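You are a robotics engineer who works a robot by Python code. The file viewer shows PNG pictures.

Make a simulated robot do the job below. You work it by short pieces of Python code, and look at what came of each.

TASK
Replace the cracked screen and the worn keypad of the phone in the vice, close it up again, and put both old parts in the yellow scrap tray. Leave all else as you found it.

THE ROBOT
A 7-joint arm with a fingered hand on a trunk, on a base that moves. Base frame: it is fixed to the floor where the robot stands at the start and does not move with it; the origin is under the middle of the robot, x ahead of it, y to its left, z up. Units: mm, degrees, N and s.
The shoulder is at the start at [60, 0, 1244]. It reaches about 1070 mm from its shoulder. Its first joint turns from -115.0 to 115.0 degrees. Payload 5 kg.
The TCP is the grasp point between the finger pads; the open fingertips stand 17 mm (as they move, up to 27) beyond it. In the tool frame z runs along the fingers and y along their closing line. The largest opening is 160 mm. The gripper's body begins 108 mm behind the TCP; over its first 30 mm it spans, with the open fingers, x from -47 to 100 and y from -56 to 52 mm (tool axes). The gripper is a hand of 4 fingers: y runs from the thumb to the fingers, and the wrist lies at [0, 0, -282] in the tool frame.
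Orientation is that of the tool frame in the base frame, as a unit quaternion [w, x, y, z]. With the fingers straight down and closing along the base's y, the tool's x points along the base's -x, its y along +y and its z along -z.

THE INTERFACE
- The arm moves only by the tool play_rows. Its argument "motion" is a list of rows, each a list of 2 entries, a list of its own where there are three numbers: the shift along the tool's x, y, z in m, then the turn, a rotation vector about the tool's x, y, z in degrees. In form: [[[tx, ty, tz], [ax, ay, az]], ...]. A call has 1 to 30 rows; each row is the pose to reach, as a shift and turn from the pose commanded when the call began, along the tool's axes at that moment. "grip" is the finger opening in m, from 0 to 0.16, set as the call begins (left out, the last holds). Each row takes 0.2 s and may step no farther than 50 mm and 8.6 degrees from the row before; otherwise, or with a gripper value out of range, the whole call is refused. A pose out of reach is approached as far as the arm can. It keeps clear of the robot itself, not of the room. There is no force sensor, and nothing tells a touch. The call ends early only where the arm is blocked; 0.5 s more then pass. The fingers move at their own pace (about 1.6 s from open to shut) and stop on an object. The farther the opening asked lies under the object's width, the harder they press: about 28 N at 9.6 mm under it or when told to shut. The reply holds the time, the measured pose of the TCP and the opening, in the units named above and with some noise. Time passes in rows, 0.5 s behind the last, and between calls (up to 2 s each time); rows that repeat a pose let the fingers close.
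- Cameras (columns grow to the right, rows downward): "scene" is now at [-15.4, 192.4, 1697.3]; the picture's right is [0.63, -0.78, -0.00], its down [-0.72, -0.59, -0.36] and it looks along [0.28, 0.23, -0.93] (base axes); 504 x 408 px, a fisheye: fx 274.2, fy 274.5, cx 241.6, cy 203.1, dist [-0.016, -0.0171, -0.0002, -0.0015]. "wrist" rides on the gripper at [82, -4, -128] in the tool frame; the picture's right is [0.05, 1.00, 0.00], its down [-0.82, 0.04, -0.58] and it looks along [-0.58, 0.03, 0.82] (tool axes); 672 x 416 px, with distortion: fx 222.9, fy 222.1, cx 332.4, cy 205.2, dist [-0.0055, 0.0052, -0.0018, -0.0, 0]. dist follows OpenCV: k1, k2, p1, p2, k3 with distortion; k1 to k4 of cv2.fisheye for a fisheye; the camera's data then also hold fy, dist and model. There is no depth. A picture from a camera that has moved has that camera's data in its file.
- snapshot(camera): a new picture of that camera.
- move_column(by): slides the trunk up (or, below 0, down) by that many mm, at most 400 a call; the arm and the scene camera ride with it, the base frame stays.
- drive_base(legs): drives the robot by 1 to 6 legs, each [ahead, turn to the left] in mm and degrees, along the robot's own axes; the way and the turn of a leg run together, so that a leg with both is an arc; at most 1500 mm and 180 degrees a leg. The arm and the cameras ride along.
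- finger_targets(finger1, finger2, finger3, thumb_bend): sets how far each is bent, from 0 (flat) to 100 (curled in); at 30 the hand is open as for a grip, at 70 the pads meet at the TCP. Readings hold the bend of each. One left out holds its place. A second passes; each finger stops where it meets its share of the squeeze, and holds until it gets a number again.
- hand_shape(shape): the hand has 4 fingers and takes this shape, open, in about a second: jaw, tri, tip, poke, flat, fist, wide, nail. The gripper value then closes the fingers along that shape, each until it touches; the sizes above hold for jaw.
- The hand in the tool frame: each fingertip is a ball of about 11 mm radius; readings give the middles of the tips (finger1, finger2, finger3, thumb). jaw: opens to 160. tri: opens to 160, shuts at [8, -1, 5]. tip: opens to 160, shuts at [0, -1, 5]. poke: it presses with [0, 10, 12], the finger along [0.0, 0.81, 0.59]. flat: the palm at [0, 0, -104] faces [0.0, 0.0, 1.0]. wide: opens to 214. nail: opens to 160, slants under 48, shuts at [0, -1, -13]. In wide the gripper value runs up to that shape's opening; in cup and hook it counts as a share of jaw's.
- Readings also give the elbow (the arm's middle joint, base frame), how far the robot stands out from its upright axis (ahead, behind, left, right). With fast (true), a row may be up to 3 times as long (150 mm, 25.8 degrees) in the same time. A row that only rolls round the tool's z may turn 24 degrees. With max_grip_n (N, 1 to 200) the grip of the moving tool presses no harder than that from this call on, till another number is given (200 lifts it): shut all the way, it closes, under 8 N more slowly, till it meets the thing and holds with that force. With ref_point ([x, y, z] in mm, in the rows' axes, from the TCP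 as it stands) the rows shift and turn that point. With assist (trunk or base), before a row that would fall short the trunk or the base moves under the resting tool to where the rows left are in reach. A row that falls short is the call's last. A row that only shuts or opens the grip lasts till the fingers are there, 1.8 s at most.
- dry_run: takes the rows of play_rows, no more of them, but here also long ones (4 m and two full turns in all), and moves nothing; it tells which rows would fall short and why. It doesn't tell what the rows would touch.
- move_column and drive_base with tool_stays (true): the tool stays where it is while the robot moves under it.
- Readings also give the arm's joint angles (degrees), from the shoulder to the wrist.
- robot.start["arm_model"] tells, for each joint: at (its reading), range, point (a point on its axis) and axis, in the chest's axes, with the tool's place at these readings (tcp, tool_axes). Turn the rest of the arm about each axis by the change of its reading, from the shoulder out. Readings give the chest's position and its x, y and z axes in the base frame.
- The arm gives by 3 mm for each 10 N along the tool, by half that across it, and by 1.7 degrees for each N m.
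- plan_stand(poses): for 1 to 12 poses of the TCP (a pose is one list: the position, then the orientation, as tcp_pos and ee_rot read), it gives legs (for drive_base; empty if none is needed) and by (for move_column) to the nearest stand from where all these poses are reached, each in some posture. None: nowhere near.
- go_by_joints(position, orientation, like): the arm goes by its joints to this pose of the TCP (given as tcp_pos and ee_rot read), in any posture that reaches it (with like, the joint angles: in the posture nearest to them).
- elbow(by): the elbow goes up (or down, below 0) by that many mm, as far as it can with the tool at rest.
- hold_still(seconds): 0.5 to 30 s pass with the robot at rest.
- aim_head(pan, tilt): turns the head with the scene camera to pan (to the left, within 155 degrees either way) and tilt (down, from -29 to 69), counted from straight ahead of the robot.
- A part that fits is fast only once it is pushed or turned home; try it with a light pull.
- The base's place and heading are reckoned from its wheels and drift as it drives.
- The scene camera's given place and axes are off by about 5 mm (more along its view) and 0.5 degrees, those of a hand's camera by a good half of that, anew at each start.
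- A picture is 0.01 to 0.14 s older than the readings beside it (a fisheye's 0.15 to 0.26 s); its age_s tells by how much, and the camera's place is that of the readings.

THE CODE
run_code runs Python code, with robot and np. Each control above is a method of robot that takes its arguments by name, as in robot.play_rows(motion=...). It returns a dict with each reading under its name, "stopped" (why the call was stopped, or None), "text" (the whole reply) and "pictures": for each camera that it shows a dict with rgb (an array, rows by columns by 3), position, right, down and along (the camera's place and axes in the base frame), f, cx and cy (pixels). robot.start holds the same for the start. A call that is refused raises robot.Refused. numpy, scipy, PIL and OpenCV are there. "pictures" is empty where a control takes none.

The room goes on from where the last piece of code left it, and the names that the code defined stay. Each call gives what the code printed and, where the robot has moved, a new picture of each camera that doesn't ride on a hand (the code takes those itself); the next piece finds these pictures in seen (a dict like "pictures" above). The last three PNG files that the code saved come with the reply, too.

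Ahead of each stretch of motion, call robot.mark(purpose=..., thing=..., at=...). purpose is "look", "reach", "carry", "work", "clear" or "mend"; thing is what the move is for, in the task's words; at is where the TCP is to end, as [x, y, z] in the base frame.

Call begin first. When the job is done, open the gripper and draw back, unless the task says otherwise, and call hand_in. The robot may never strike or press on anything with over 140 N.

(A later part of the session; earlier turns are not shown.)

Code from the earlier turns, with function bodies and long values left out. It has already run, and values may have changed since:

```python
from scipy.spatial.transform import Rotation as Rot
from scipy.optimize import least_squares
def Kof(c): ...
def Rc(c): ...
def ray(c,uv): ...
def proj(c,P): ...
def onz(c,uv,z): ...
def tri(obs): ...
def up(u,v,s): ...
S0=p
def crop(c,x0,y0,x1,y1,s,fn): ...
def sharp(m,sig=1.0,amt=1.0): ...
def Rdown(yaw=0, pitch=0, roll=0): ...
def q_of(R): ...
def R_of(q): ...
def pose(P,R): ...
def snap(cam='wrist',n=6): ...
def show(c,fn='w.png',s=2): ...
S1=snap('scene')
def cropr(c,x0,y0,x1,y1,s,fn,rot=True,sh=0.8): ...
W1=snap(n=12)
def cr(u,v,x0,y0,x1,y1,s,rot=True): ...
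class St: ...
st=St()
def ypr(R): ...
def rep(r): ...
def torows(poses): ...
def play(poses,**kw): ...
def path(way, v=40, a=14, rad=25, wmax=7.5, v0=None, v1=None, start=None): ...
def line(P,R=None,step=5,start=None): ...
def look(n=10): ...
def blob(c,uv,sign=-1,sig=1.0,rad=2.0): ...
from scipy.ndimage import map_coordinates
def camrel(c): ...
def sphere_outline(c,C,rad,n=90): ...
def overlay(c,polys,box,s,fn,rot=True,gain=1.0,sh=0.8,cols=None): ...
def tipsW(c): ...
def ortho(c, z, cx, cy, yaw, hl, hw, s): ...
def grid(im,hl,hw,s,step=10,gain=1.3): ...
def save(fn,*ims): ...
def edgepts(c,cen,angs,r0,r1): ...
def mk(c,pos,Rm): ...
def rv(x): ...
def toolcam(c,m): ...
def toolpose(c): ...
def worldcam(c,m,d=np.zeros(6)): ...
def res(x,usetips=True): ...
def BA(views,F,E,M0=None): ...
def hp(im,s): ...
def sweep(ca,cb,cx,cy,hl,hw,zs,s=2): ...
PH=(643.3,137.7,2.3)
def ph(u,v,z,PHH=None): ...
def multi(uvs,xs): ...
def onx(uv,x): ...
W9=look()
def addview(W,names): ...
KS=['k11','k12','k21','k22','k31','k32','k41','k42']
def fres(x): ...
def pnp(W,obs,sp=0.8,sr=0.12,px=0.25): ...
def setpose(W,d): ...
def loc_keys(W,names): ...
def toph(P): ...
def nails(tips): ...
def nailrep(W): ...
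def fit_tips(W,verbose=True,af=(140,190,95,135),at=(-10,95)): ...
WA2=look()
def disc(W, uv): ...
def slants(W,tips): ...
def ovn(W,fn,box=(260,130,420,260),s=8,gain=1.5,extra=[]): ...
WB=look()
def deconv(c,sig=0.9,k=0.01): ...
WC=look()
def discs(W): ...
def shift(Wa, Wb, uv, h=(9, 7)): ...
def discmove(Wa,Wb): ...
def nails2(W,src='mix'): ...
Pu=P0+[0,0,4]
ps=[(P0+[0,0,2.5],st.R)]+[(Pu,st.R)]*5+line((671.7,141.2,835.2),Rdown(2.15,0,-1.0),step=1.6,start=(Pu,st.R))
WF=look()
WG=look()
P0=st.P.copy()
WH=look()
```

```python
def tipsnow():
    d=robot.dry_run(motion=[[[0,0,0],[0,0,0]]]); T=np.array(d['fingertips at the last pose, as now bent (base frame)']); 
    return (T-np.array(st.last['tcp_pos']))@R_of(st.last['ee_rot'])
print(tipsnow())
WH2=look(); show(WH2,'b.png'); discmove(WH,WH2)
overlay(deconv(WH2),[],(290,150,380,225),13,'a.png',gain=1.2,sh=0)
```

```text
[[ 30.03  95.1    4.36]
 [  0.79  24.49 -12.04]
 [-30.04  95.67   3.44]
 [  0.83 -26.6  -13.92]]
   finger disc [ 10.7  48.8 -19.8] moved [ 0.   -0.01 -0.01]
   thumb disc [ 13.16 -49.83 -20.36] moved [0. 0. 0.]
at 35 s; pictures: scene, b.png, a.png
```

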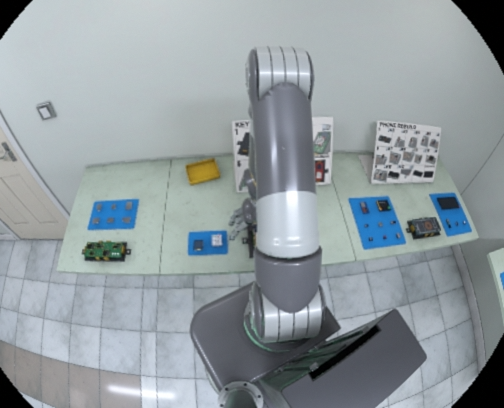

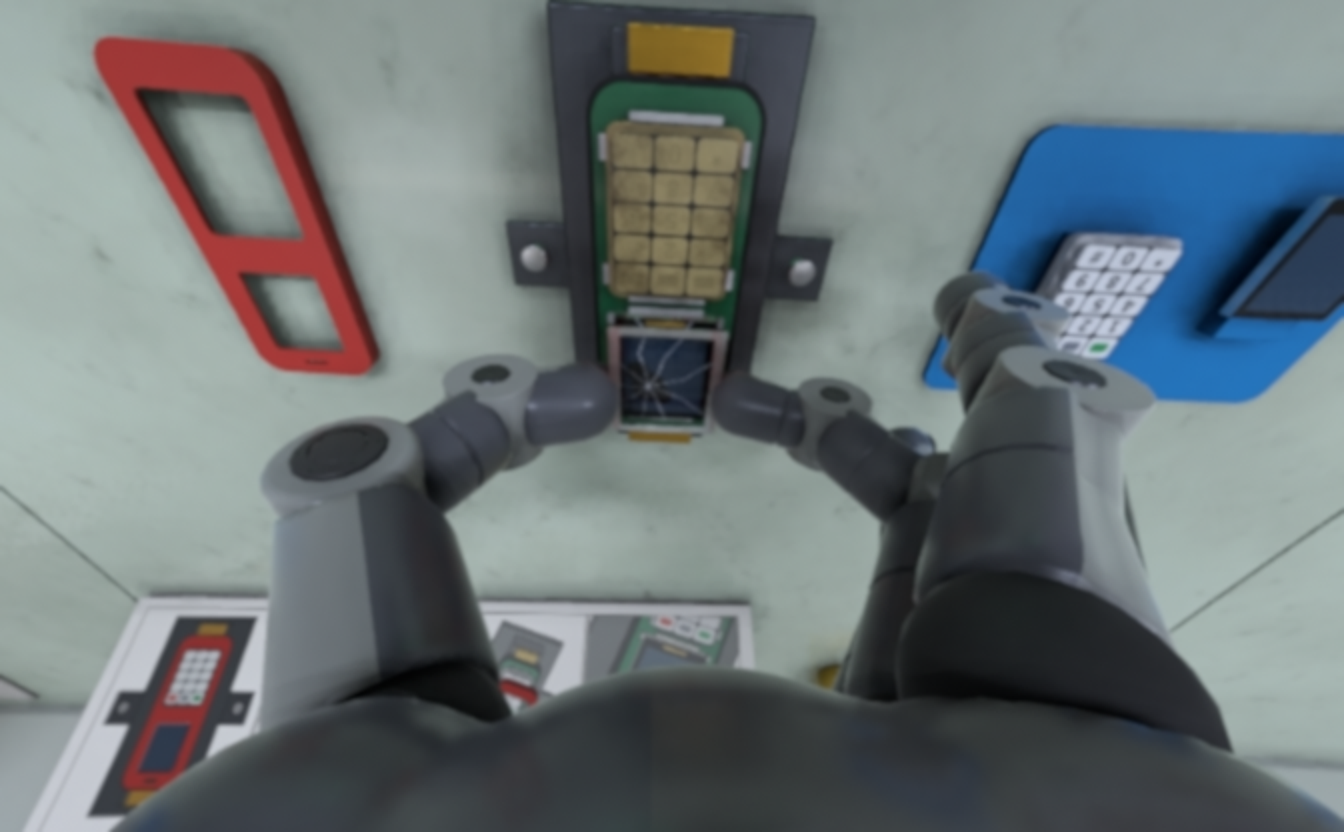

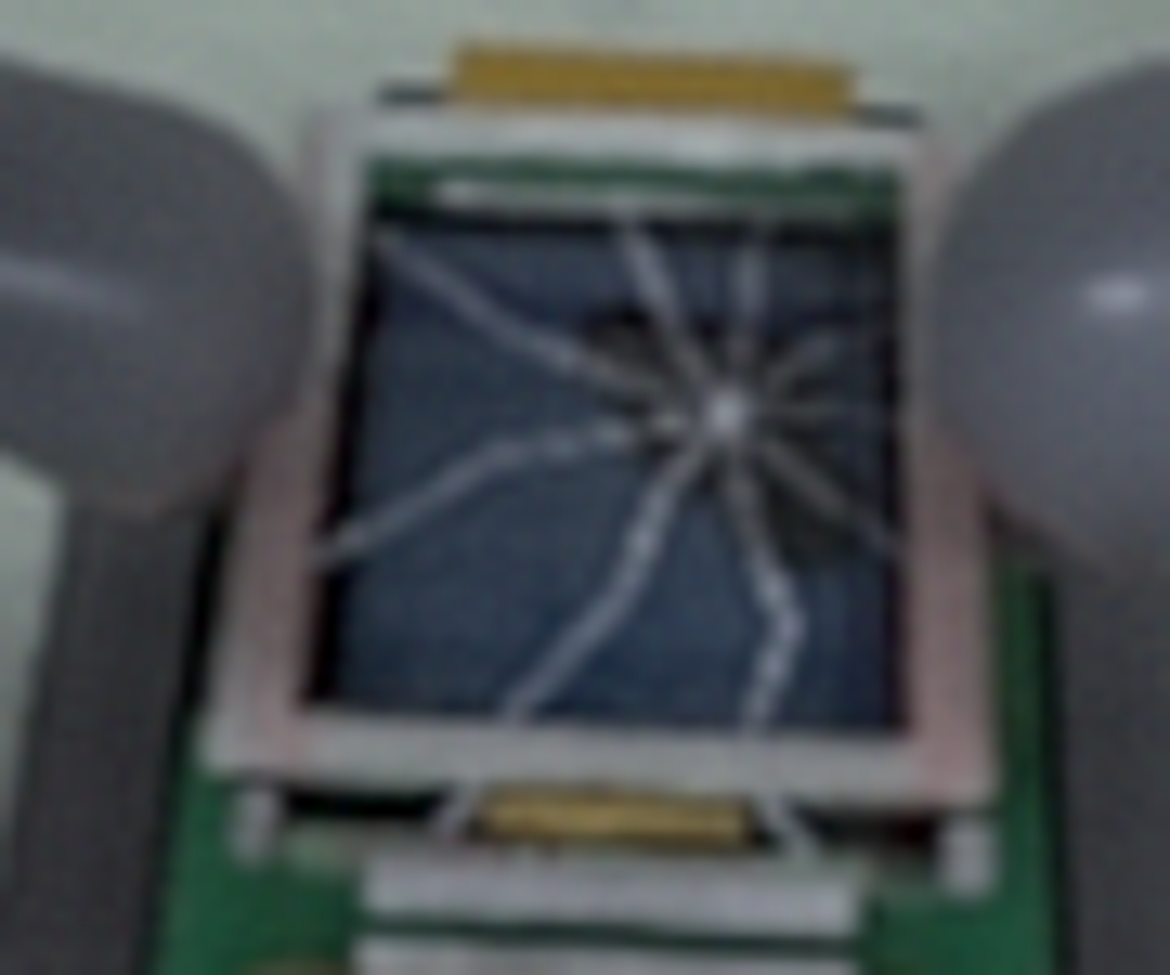

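```python
def find_edges(W,cam,A,Bp,n,sign,rng=2.5,ch=None):
    # edge points along 3D segment A-B; sign +1: brighter to the left of A->B in the top view, -1 darker, 0 any
    im=W['rgb'].astype(float); g=im.mean(2) if ch is None else im@np.array(ch,float)
    d=(Bp-A)/np.linalg.norm(Bp-A); left=np.cross([0,0,1.],d); out=[]
    for f in np.linspace(0,1,n):
        P=A+(Bp-A)*f; u0,u1,u2=proj(cam,[P,P+d*0.5,P+left*0.5]); t_=(u1-u0)/np.linalg.norm(u1-u0); nn=np.array([-t_[1],t_[0]]); nn*=np.sign(nn@(u2-u0))
        t=np.arange(-rng-1,rng+1.01,0.1); z=np.mean([map_coordinates(g,(u0+np.outer(t,nn)+k*t_).T[::-1],order=3,prefilter=False) for k in (-.7,0,.7)],0)
        gr=np.gradient(z)*10; gr=np.abs(gr) if sign==0 else gr*sign
        k=gr[10:-10].argmax()+10
        if k<=10 or k>=len(t)-11 or gr[k]<2.5: continue
        w=np.clip(gr[k-8:k+9]-0.75*gr[k],0,None); out.append(u0+nn*(t[k-8:k+9]@w/w.sum()))
    return np.array(out).reshape(-1,2)
def Rz(a): return rv([0,0,a])
def seg_offsets(W,segs,P,R):
    cam=W['cam']; o=[]
    for A,Bp,sg in segs:
        A=np.array(A,float);Bp=np.array(Bp,float); e=find_edges(W,cam,P+R@A,P+R@Bp,10,sg)
        if len(e)<3: o.append(np.nan); continue
        dd=ray(cam,e)@R; c0=R.T@(cam['position']-P); Q=c0+dd*((A[2]-c0[2])/dd[:,2])[:,None]
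        k=0 if abs(A[0]-Bp[0])<1e-6 else 1; o.append(np.median(Q[:,k]))
    return np.array(o)
def fit_part(W,segs,P,R,sz=1.0,sr=2.0,its=3,rng=2.5,pts=None,verbose=True):
    cam=W['cam']; x=np.zeros(6)
    for it in range(its):
        Pc,Rcur=P+x[:3],R@rv(x[3:]); ob=[]
        for A,Bp,sg in segs:
            A=np.array(A,float);Bp=np.array(Bp,float); e=find_edges(W,cam,Pc+Rcur@A,Pc+Rcur@Bp,max(4,int(np.linalg.norm(Bp-A)/2)),sg,rng if it==0 else 1.5)
            if len(e): ob.append((A,Bp,e))
        def f(x):
            Pc,Rcur=P+x[:3],R@rv(x[3:]); o=[x[:2]/10,[x[2]/sz],x[3:5]/sr,[x[5]/10]]
            for A,Bp,e in ob:
                a,b=proj(cam,[Pc+Rcur@A,Pc+Rcur@Bp]); t=(b-a)/np.linalg.norm(b-a); o.append(((e-a)@[-t[1],t[0]])/0.3)
            for Q,uv in (pts or []): o.append((proj(cam,Pc+Rcur@np.array(Q,float))[0]-uv)/0.2)
            return np.concatenate(o)
        s=least_squares(f,x,loss='cauchy',f_scale=1.5); x=s.x
    Pc,Rcur=P+x[:3],R@rv(x[3:]); sd=np.sqrt(np.diag(np.linalg.inv(s.jac.T@s.jac)))
    e=Rot.from_matrix(Rz(-PH[2])@Rcur).as_euler('xyz',degrees=True)
    if verbose: print('part at phone',toph(Pc),'rot xyz',e,'sd',sd,'rms',round(0.3*np.sqrt(np.median(f(x)[6:]**2)),2),'| in tool',W['R'].T@(Pc-W['P']))
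    W['polys']=[proj(cam,[Pc+Rcur@np.array(A,float),Pc+Rcur@np.array(Bp,float)]) for A,Bp,_ in segs]
    return Pc,Rcur
def frame_segs(o):
    un,uf,vl,vr,Un,Uf,Vl,Vr=o
    return [((un,-12,0),(un,12,0),1),((uf,-12,0),(uf,12,0),-1),((-15,vl,0),(14,vl,0),1),((-15,vr,0),(14,vr,0),-1),
            ((Un,-16,0),(Un,16,0),-1),((Uf,-15,0),(Uf,15,0),1),((-19,Vl,0),(-9,Vl,0),-1),((-19,Vr,0),(-9,Vr,0),1)]
RPH=Rz(PH[2]); FSEAT=ph(28.3,0,839.4)
o0=[-17,16.4,14.4,-14.4,-20.1,20.1,18.2,-18.2]
O=[seg_offsets(W,frame_segs(o0),FSEAT,RPH) for W in (W9,WA2,WB,WC,WF,WG)]; print(np.array(O))
loc_keys(WH2,KS)
FO=np.nanmedian(O,0)
for W in (WF,WG): fit_part(W,frame_segs(FO),FSEAT,RPH)
Pf,Rf=fit_part(WH2,frame_segs(FO),FSEAT+WH2['P']-WG['P'],RPH)
overlay(WH2,WH2['polys'],(290,150,380,225),13,'a.png',gain=1.2)
```

```text
[[-17.5   16.54  14.69 -14.82 -20.07  20.34  18.5  -18.75]
 [-17.48  16.57  14.6  -14.91 -20.12  20.21  18.44 -18.68]
 [-17.53  16.63  14.67 -14.9  -20.27  20.11  18.51 -18.64]
 [-17.51  16.55  14.53 -15.01 -20.18  20.12  18.37 -18.75]
 [-17.57  16.51  14.63 -14.84 -20.22  19.95  18.45 -18.61]
 [-17.46  16.52  14.61 -14.98 -20.16  20.1   18.45 -18.69]]
rms 0.06
true tcp [671.72 139.88 844.77] [ 2.27  0.08 -1.25] minus cmd [ 0.02 -1.32 -0.43] [ 0.12  0.08 -0.25]
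part at phone [ 28.34   0.06 839.21] rot xyz [-0.51  0.18  0.05] sd [0.15 0.04 0.24 0.52 0.24 0.21] rms 0.09 | in tool [ 0.56 -0.52 -4.42]
part at phone [ 28.18  -0.05 839.62] rot xyz [-0.5   0.3  -0.26] sd [0.16 0.04 0.26 0.52 0.24 0.21] rms 0.11 | in tool [ 0.81 -0.63 -4.25]
part at phone [ 27.7    0.85 847.25] rot xyz [-0.87 -0.22 -0.13] sd [0.2  0.05 0.34 0.82 0.32 0.33] rms 0.24 | in tool [ 0.78 -0.25 -2.47]
at 35 s; pictures: a.png
```

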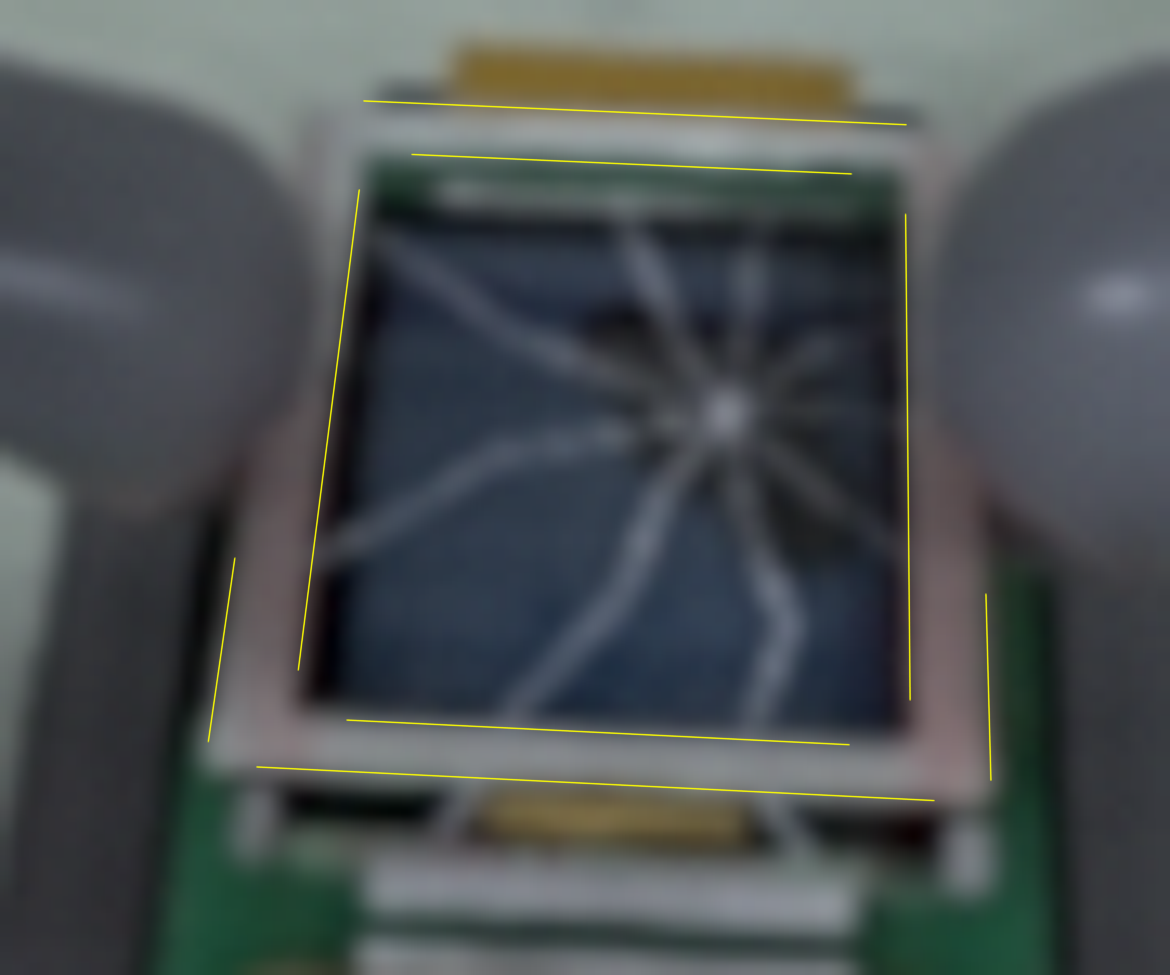

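```python
def dph(du,dv,dz): return RPH@np.array([du,dv,dz],float)
P0=st.P.copy(); tg=P0+dph(-49.3,-1.0,-1.0)
robot.mark(purpose='carry',thing='metal frame over the screen',at=list(tg+[0,0,-3.5]))
r=play(path([(P0+[-3,0,5],None),(tg+[3,0,6],None),(tg,None)],v=14,a=5,rad=8))
WI=look(); loc_keys(WI,KS); nails2(WI)
FT=(WH2['R'].T@(Pf-WH2['P']),WH2['R'].T@Rf)
Pf,Rf=fit_part(WI,frame_segs(FO),WI['P']+WI['R']@FT[0],WI['R']@FT[1])
print('predicted',toph(WI['P']+WI['R']@FT[0]))
overlay(WI,WI['polys'],(260,130,420,260),8,'a.png',gain=1.2)
```

```text
t 36.5 tcp [622.9 137.5 844.7] ypr [ 2.29  0.09 -1.26] | cmd [622.48 138.22 844.2 ] [ 2.15 -0.   -1.  ] gap 26.9 stop None
  tips [[29.8, 94.8, 5.3], [0.1, 24.6, -11.1], [-30.0, 95.2, 4.0], [-0.5, -27.2, -12.8]] bend [27.0, 68.0, 26.0, 53.0] chest z 1244.2 q [23.3, 39.7, -1.3, 136.7, -8.0, 4.0, -83.6]
rms 0.27
true tcp [622.59 137.64 845.54] [ 2.25  0.16 -1.23] minus cmd [ 0.11 -0.58  1.34] [ 0.1   0.16 -0.23]
centres [  0.   24.6 -11.1] [  0.   -26.8  -13.13] nails tool [ 0.   19.6  -0.75] [  0.   -20.8   -0.33]
   nails phone [-20.68  20.38 845.86] [-20.72 -20.01 846.31]
part at phone [-21.89   0.67 848.83] rot xyz [-1.03 -0.04 -0.03] sd [0.16 0.04 0.26 0.6  0.27 0.25] rms 0.16 | in tool [ 1.19 -0.17 -3.3 ]
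predicted [-21.49   0.58 848.01]
at 36 s; pictures: scene, a.png
```

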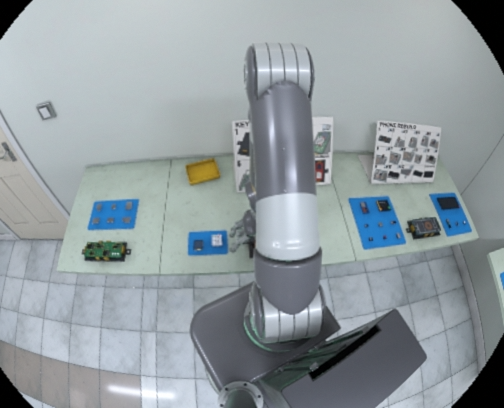

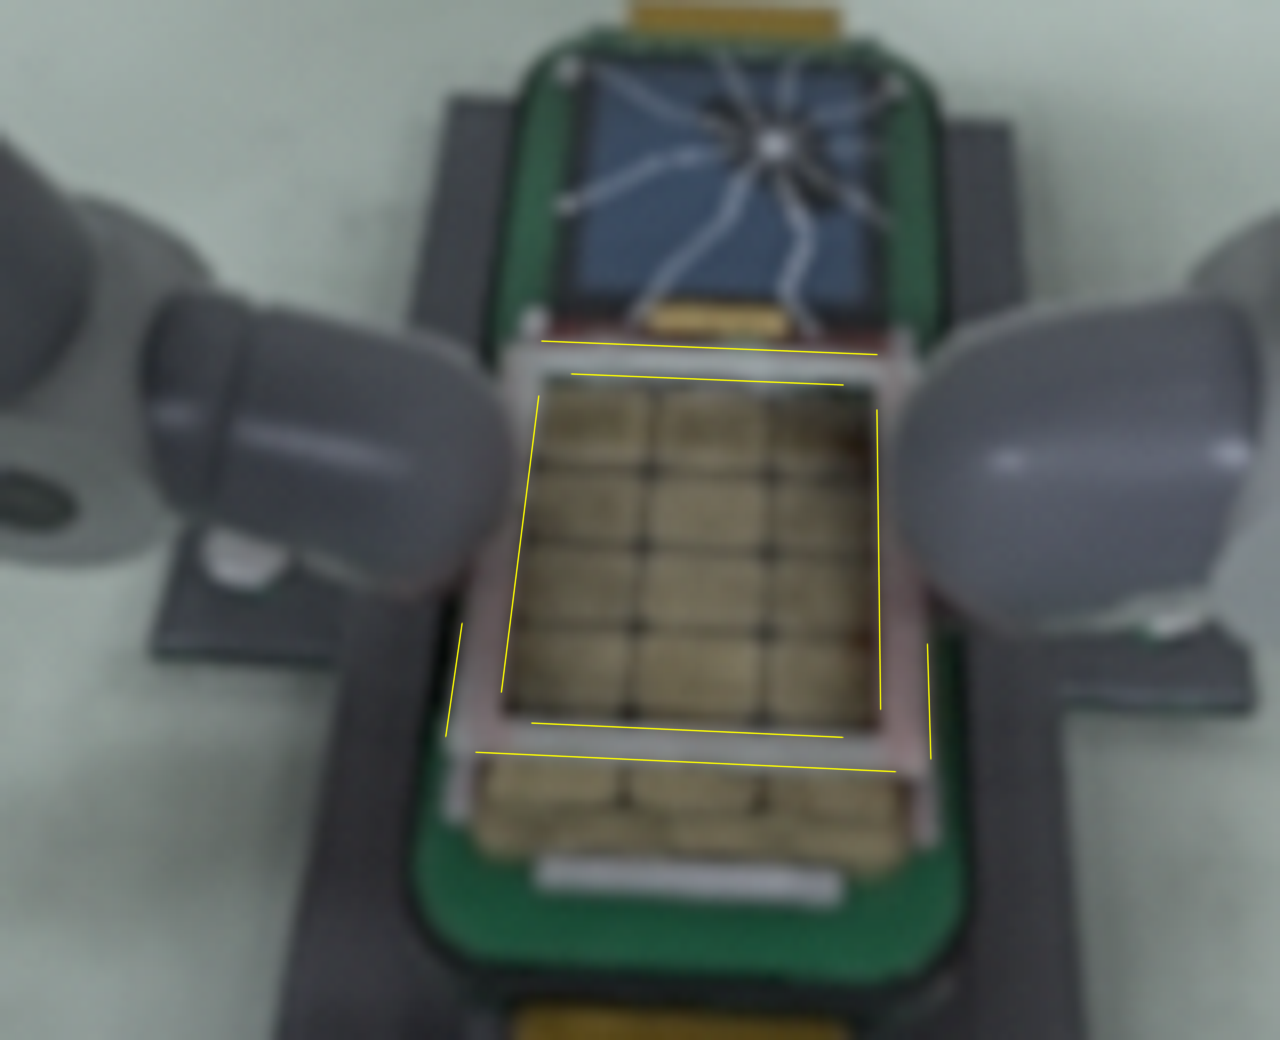

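```python
P0=st.P.copy()
r=play([(P0+dph(0,-0.7,-1.5),st.R),(P0+dph(0,-0.7,-3.2),st.R),(P0+dph(0,-0.7,-4.6),st.R),(P0+dph(0,-0.7,-5.6),st.R)])
WJ=look(); loc_keys(WJ,KS[:6]+['crack']); nails2(WJ)
Pf,Rf=fit_part(WJ,frame_segs(FO),WJ['P']+WJ['R']@FT[0],WJ['R']@FT[1])
overlay(WJ,WJ['polys'],(260,130,420,260),8,'a.png',gain=1.2)
```

```text
t 37.7 tcp [622.9 137.6 840. ] ypr [ 2.29  0.09 -1.26] | cmd [622.51 137.52 838.6 ] [ 2.15 -0.   -1.  ] gap 26.8 stop None
  tips [[29.8, 94.8, 5.3], [0.1, 24.6, -11.1], [-30.0, 95.2, 4.0], [-0.5, -27.2, -12.8]] bend [27.0, 68.0, 26.0, 53.0] chest z 1244.3 q [23.4, 40.6, -1.3, 136.3, -7.9, 3.3, -83.4]
rms 0.15
true tcp [623.17 137.08 840.18] [ 2.23  0.17 -1.19] minus cmd [ 0.66 -0.44  1.58] [ 0.08  0.17 -0.19]
centres [  0.   24.6 -11.1] [  0.   -26.76 -13.05] nails tool [ 0.   19.6  -0.75] [  0.   -20.76  -0.25]
   nails phone [-20.12  19.8  840.52] [-20.17 -20.56 840.85]
part at phone [-21.43  -0.07 843.51] rot xyz [-0.36  0.21 -0.05] sd [0.21 0.06 0.33 0.71 0.36 0.3 ] rms 0.29 | in tool [ 1.28 -0.33 -3.33]
at 38 s; pictures: scene, a.png
```

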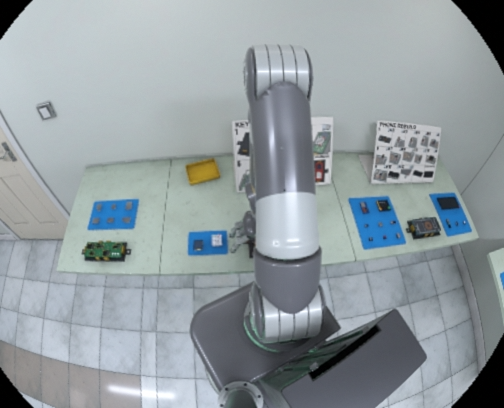

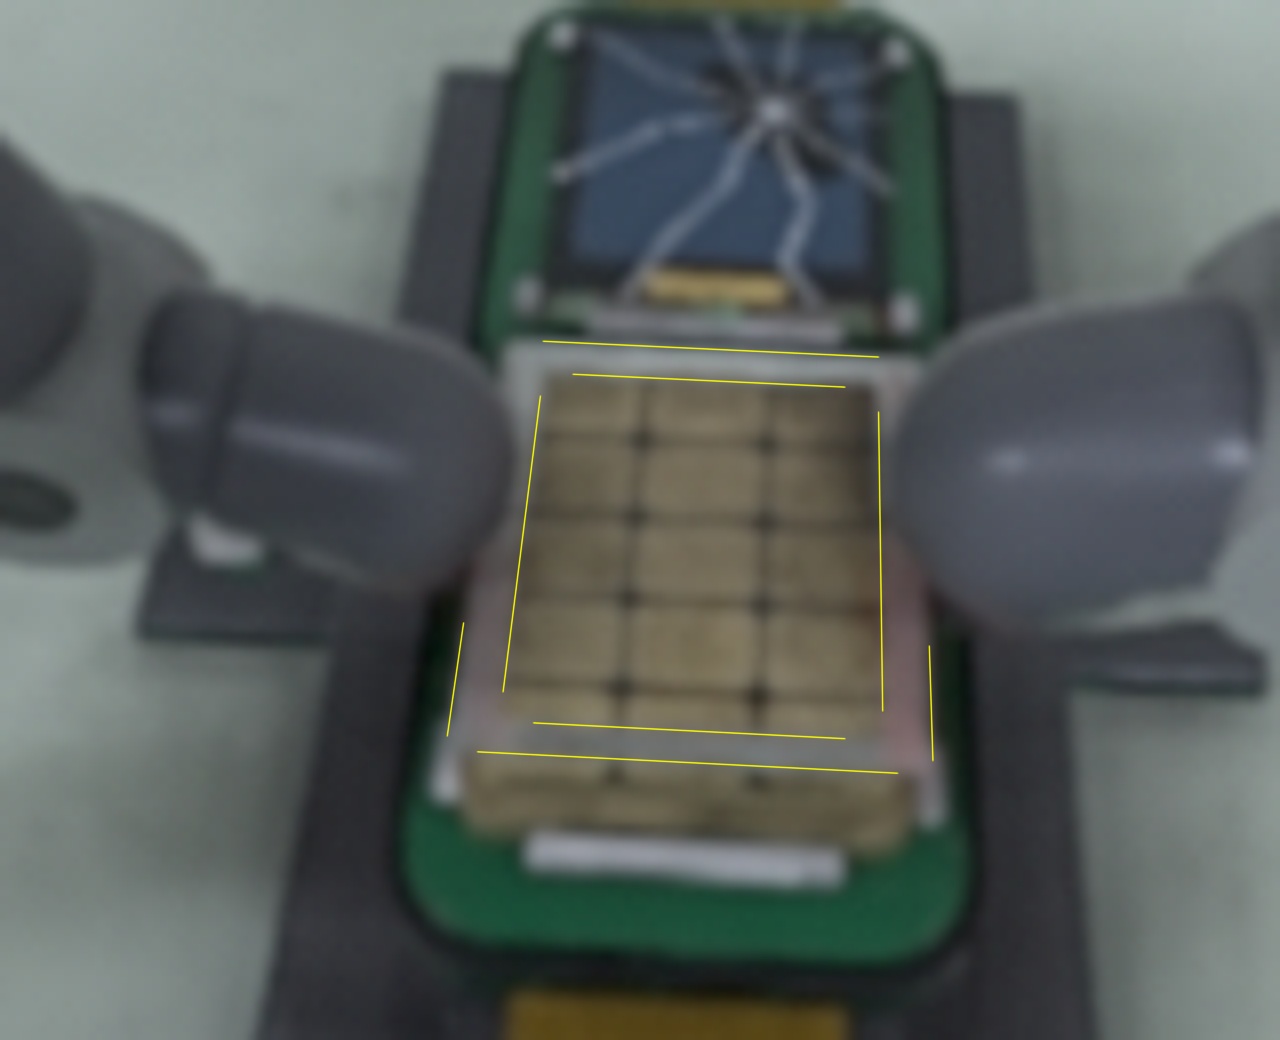

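```python
robot.mark(purpose='clear',thing='metal frame over the screen',at=list(st.P))
r=play([(st.P+[0,0,-0.3],st.R)],grip=0.0315)
WK=look(); loc_keys(WK,KS[:6]+['crack'])
Pf,Rf=fit_part(WK,frame_segs(FO),ph(-21.3,-0.1,842.8),RPH)
tg=np.array([671.8,140.8,835.0])
robot.mark(purpose='reach',thing='cracked screen',at=list(tg))
P0=st.P.copy()
ps=path([(P0+[0,0,13],None),(tg+[0,0,16],None),(tg+[0,0,4],None)],v=14,a=5,rad=6); ps+=line(tg,step=2,start=ps[-1])
r=play(ps)
WL=look(); loc_keys(WL,KS+['crack']); nails2(WL); ovn(WL,'a.png',box=(270,60,410,240),s=7)
Pf,Rf=fit_part(WL,frame_segs(FO),Pf,Rf)
save('b.png',*[grid(ortho(c['cam'],838.9,*ph(28,0,0)[:2],2.3,28,26,12),28,26,12,step=5) for c in (WL,WJ)])
```

```text
t 38.6 tcp [623.4 137.3 836.7] ypr [ 2.29  0.09 -1.26] | cmd [622.51 137.52 838.3 ] [ 2.15 -0.   -1.  ] gap 30.9 stop None
  tips [[29.9, 100.0, 1.4], [0.8, 26.1, -10.7], [-29.7, 101.1, 1.7], [0.3, -28.7, -12.9]] bend [23.0, 67.0, 22.0, 52.0] chest z 1244.2 q [23.3, 40.9, -1.4, 136.3, -7.9, 3.1, -83.3]
rms 0.14
true tcp [623.4  137.26 838.29] [ 2.21  0.15 -1.21] minus cmd [ 0.89 -0.26 -0.01] [ 0.06  0.15 -0.21]
part at phone [-20.98  -0.47 842.62] rot xyz [0.52 0.23 0.1 ] sd [0.18 0.04 0.25 0.63 0.39 0.22] rms 0.15 | in tool [ 1.06 -0.92 -4.32]
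t 41.1 tcp [671.8 139.9 835. ] ypr [ 2.29  0.09 -1.26] | cmd [671.8 140.8 835. ] [ 2.15 -0.   -1.  ] gap 31.1 stop None
  tips [[30.3, 124.3, -15.3], [0.8, 26.1, -10.7], [-30.7, 123.6, -14.6], [0.5, -28.2, -13.1]] bend [2.0, 67.0, 2.0, 53.0] chest z 1244.2 q [24.3, 43.1, -0.2, 128.3, -10.1, 9.8, -84.6]
rms 0.11
true tcp [671.69 140.15 835.02] [ 2.15  0.09 -1.26] minus cmd [-0.11 -0.65  0.02] [ 0.    0.09 -0.26]
centres [  0.   26.1 -10.7] [  0.   -28.14 -13.17] nails tool [ 0.   21.1  -0.35] [  0.   -22.14  -0.37]
   nails phone [ 28.52  22.42 834.91] [ 28.41 -20.82 835.88]
part at phone [-21.48  -0.37 845.41] rot xyz [-2.07  3.8  -0.91] sd [0.07 0.05 0.31 0.92 0.6  0.23] rms 0.4 | in tool [ 49.92  -2.04 -10.43]
at 41 s; pictures: scene, a.png, b.png
```

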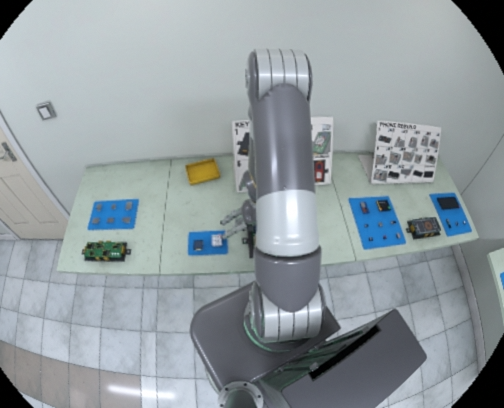

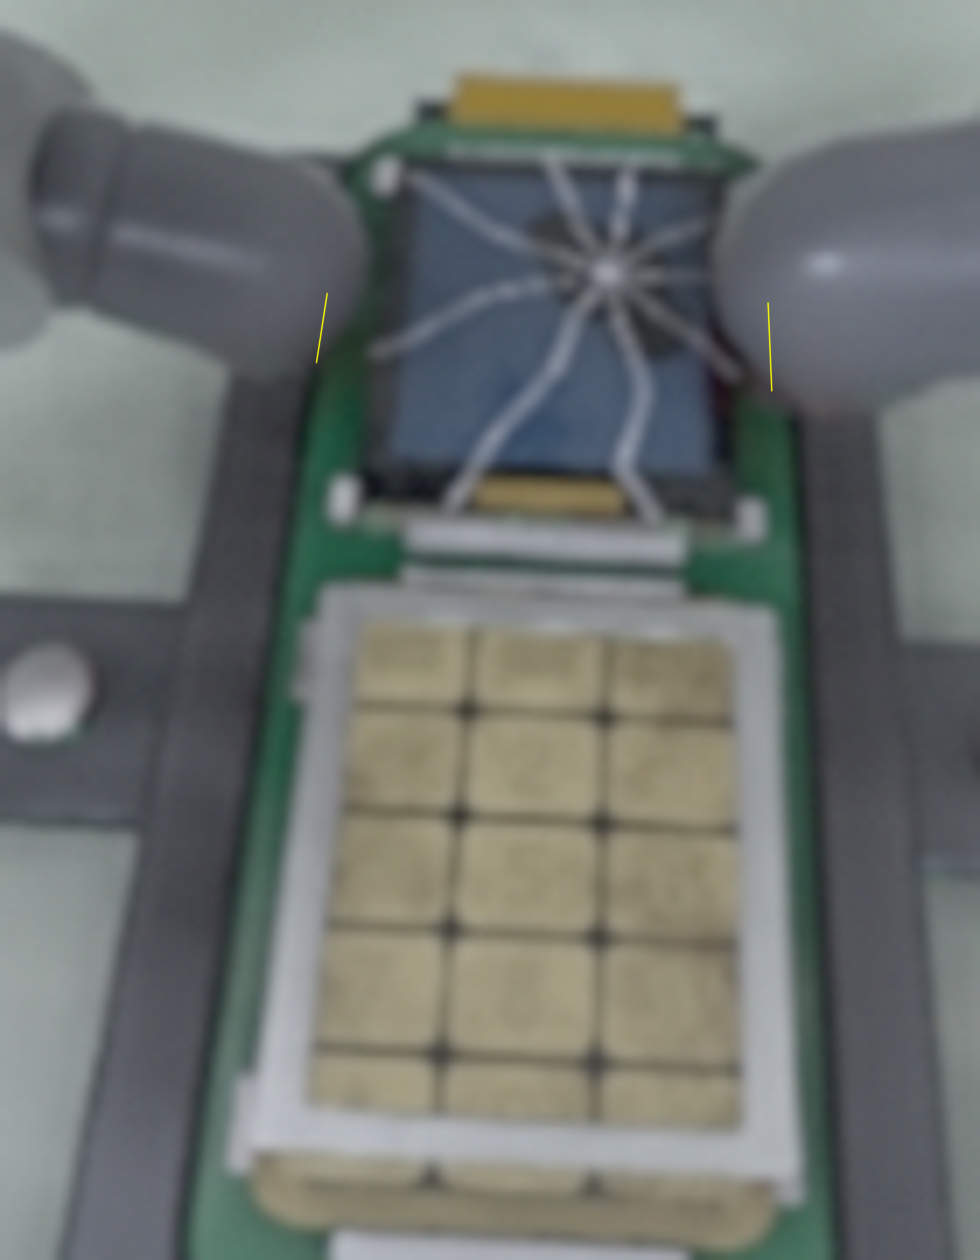

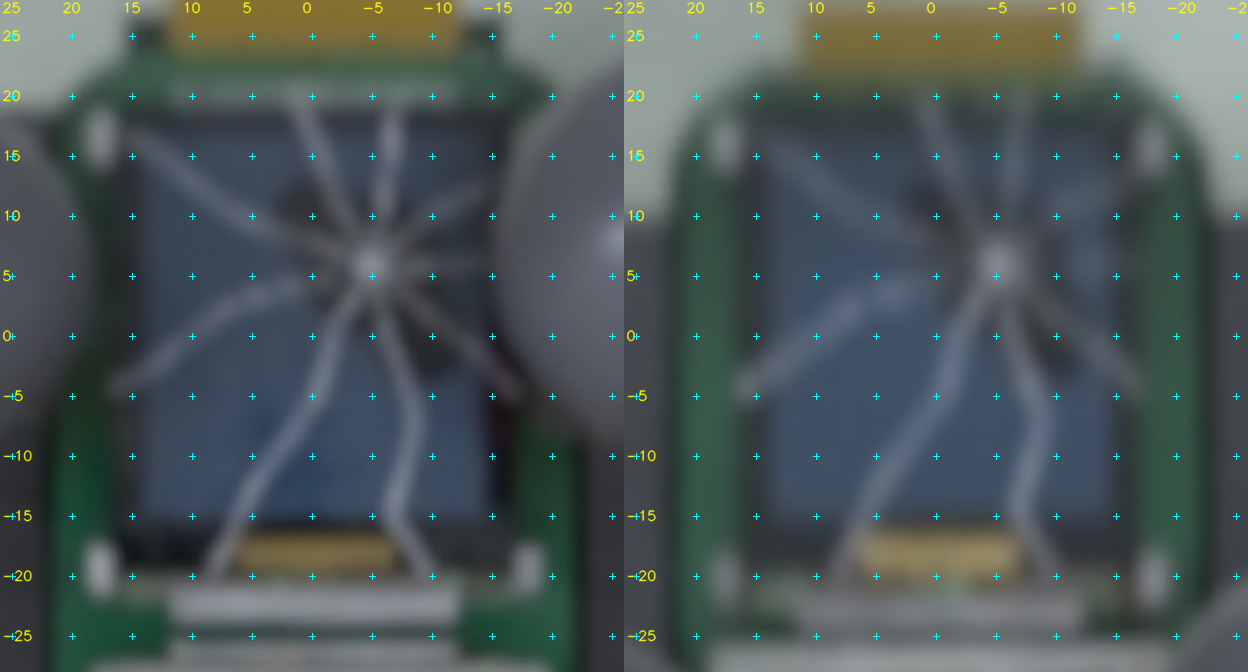

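```python
r=play([(st.P+dph(-0.3,-0.9,0.3),st.R)])
WM=look(); loc_keys(WM,KS+['crack']); nails2(WM)
r=play([(st.P,st.R)],grip=0.0,max_grip_n=8)
WN=look(); loc_keys(WN,KS+['crack']); nails2(WN); ovn(WN,'a.png')
```

```text
t 41.5 tcp [673.4 138.4 835.6] ypr [ 2.29  0.09 -1.26] | cmd [671.54 139.89 835.3 ] [ 2.15 -0.   -1.  ] gap 31.1 stop None
  tips [[30.3, 124.3, -15.3], [0.8, 26.1, -10.7], [-30.7, 123.6, -14.6], [0.5, -28.2, -13.1]] bend [2.0, 67.0, 2.0, 53.0] chest z 1244.2 q [24.5, 42.9, -0.1, 128.4, -10.2, 9.9, -84.8]
rms 0.06
true tcp [671.86 138.88 836.08] [ 2.17  0.13 -1.23] minus cmd [ 0.32 -1.01  0.78] [ 0.02  0.13 -0.23]
centres [  0.   26.1 -10.7] [  0.   -28.18 -12.78] nails tool [ 0.   21.1  -0.35] [  0.   -22.18   0.02]
   nails phone [ 28.63  21.13 835.98] [ 28.53 -22.15 836.54]
t 42.8 tcp [673.4 138.5 835.5] ypr [ 2.29  0.2  -1.38] | cmd [671.54 139.89 835.3 ] [ 2.15 -0.   -1.  ] gap 24.1 stop None
  tips [[30.4, 110.0, -4.4], [-0.2, 22.9, -10.9], [-29.2, 111.0, -4.2], [0.1, -25.8, -12.7]] bend [14.0, 69.0, 14.0, 54.0] chest z 1244.2 q [24.5, 42.9, -0.2, 128.4, -10.2, 9.9, -84.7]
rms 0.13
true tcp [671.92 139.   835.37] [ 2.24  0.15 -1.3 ] minus cmd [ 0.39 -0.89  0.07] [ 0.09  0.15 -0.3 ]
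centres [  0.   22.9 -10.9] [  0.   -25.75 -12.59] nails tool [ 0.   17.9  -0.55] [  0.   -19.75   0.21]
   nails phone [ 28.67  18.06 835.52] [ 28.63 -19.6  835.61]
at 43 s; pictures: scene, a.png
```

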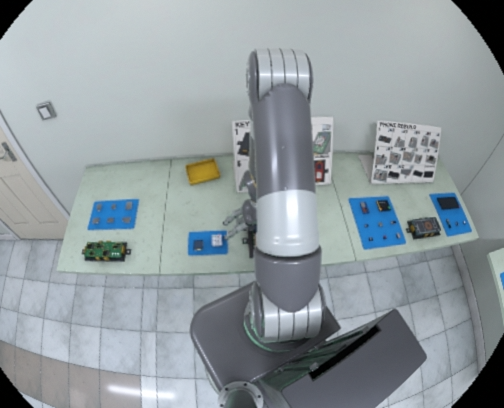

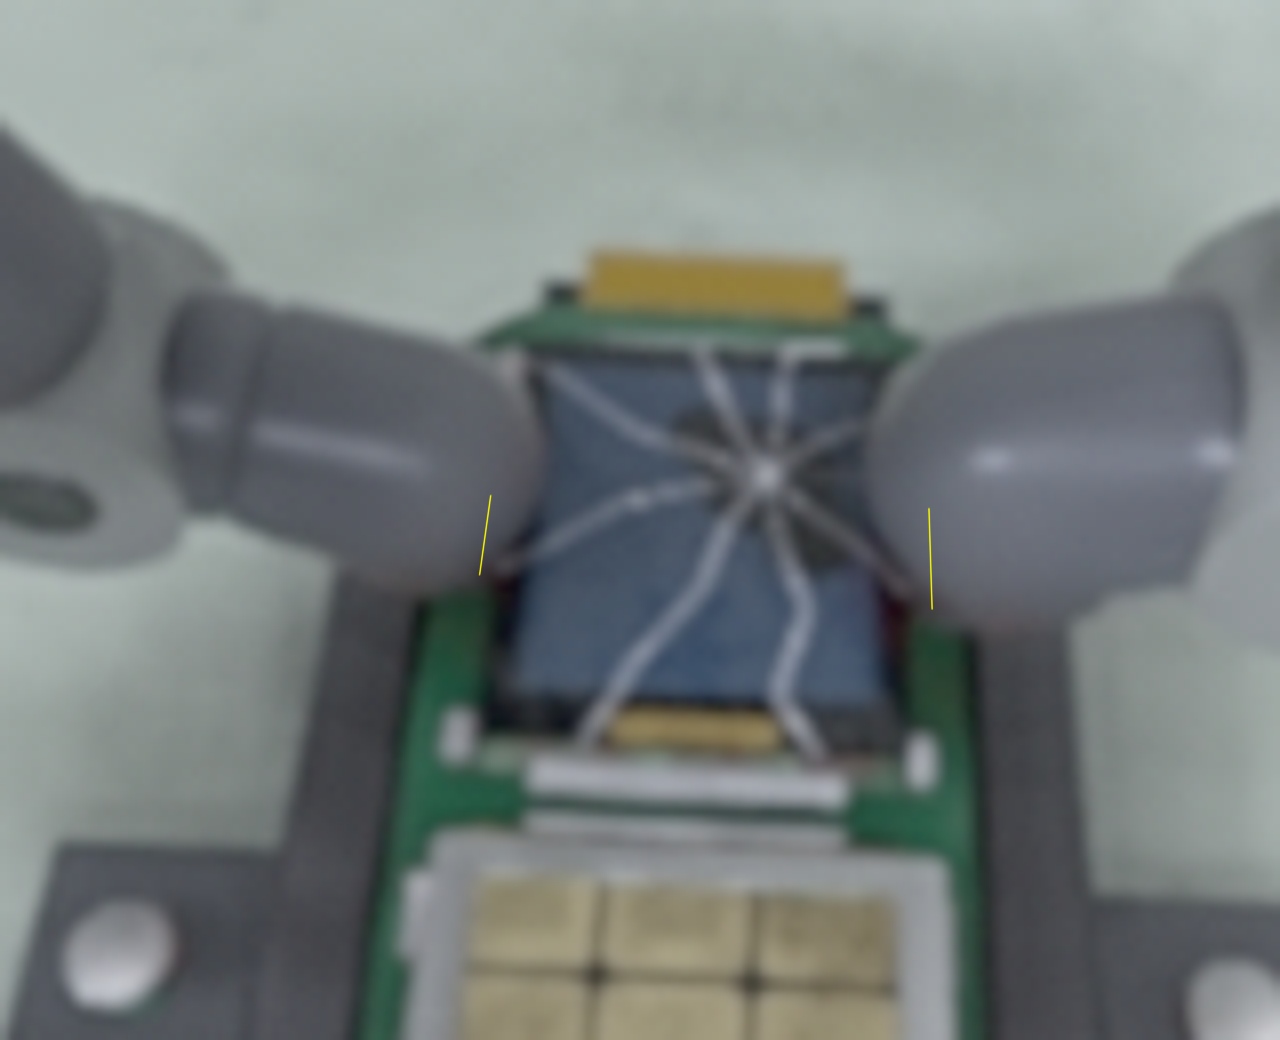

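```python
robot.mark(purpose='work',thing='cracked screen',at=list(st.P+[0,0,14]))
P0=st.P.copy()
r=play([(P0+[0,0,z],st.R) for z in (0.7,1.5,2.5,4,6,9,14)])
WO=look(); loc_keys(WO,KS); nails2(WO); ovn(WO,'a.png')
```

```text
t 44.6 tcp [671.4 137.4 849.1] ypr [ 2.29  0.21 -1.15] | cmd [671.54 139.89 849.3 ] [ 2.15 -0.   -1.  ] gap 23.8 stop None
  tips [[30.3, 95.1, 4.2], [-0.2, 22.9, -10.9], [-30.6, 95.0, 5.5], [0.1, -25.8, -12.7]] bend [26.0, 69.0, 27.0, 54.0] chest z 1244.2 q [25.0, 40.9, 0.2, 129.2, -10.7, 11.4, -85.3]
rms 0.07
true tcp [671.15 137.82 848.57] [ 2.27  0.18 -1.17] minus cmd [-0.38 -2.07 -0.73] [ 0.12  0.18 -0.17]
centres [  0.    22.57 -10.85] [  0.   -25.87 -12.66] nails tool [ 0.   17.57 -0.5 ] [  0.   -19.87   0.14]
   nails phone [ 27.84  16.57 848.71] [ 27.83 -20.87 848.83]
at 45 s; pictures: scene, a.png
```

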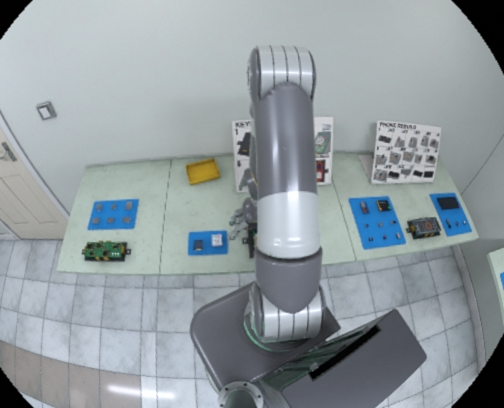

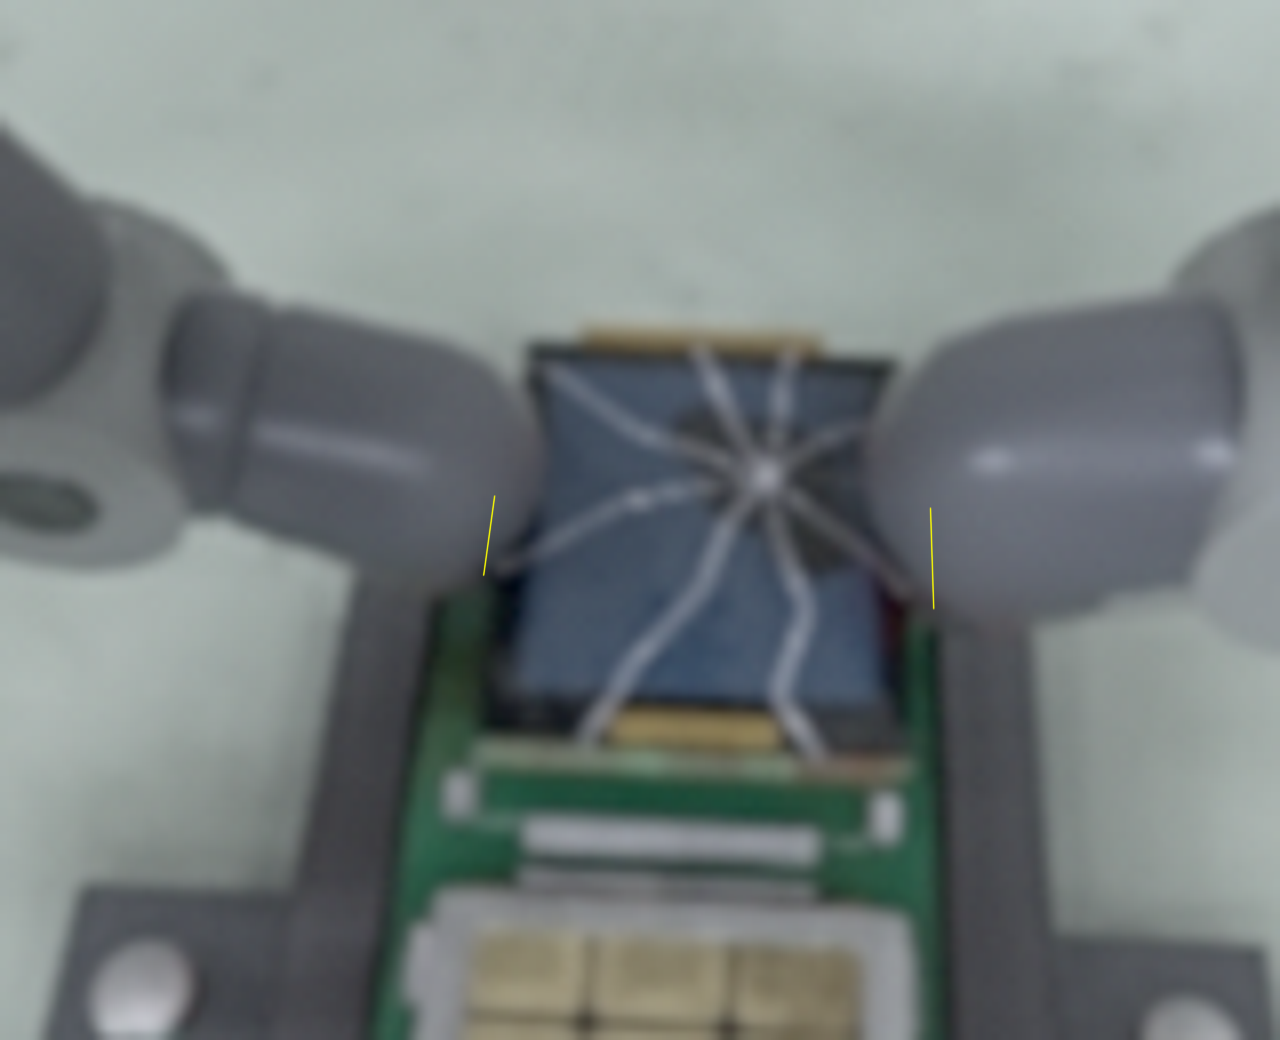

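```python
overlay(W1,[],(350,260,445,325),12,'a.png',gain=1.2,sh=1.0)
S2=snap('scene',10); overlay(S2,[],(175,148,232,195),18,'b.png',rot=False,sh=1.2)
overlay(S0,[],(320,75,368,118),20,'c.png',rot=False,sh=1.2)
print(S2['position'],S1['position'])
```

```text
[ 176.6  212.7 1713.7] [ 176.8  212.8 1713.1]
at 45 s; pictures: a.png, b.png, c.png
```

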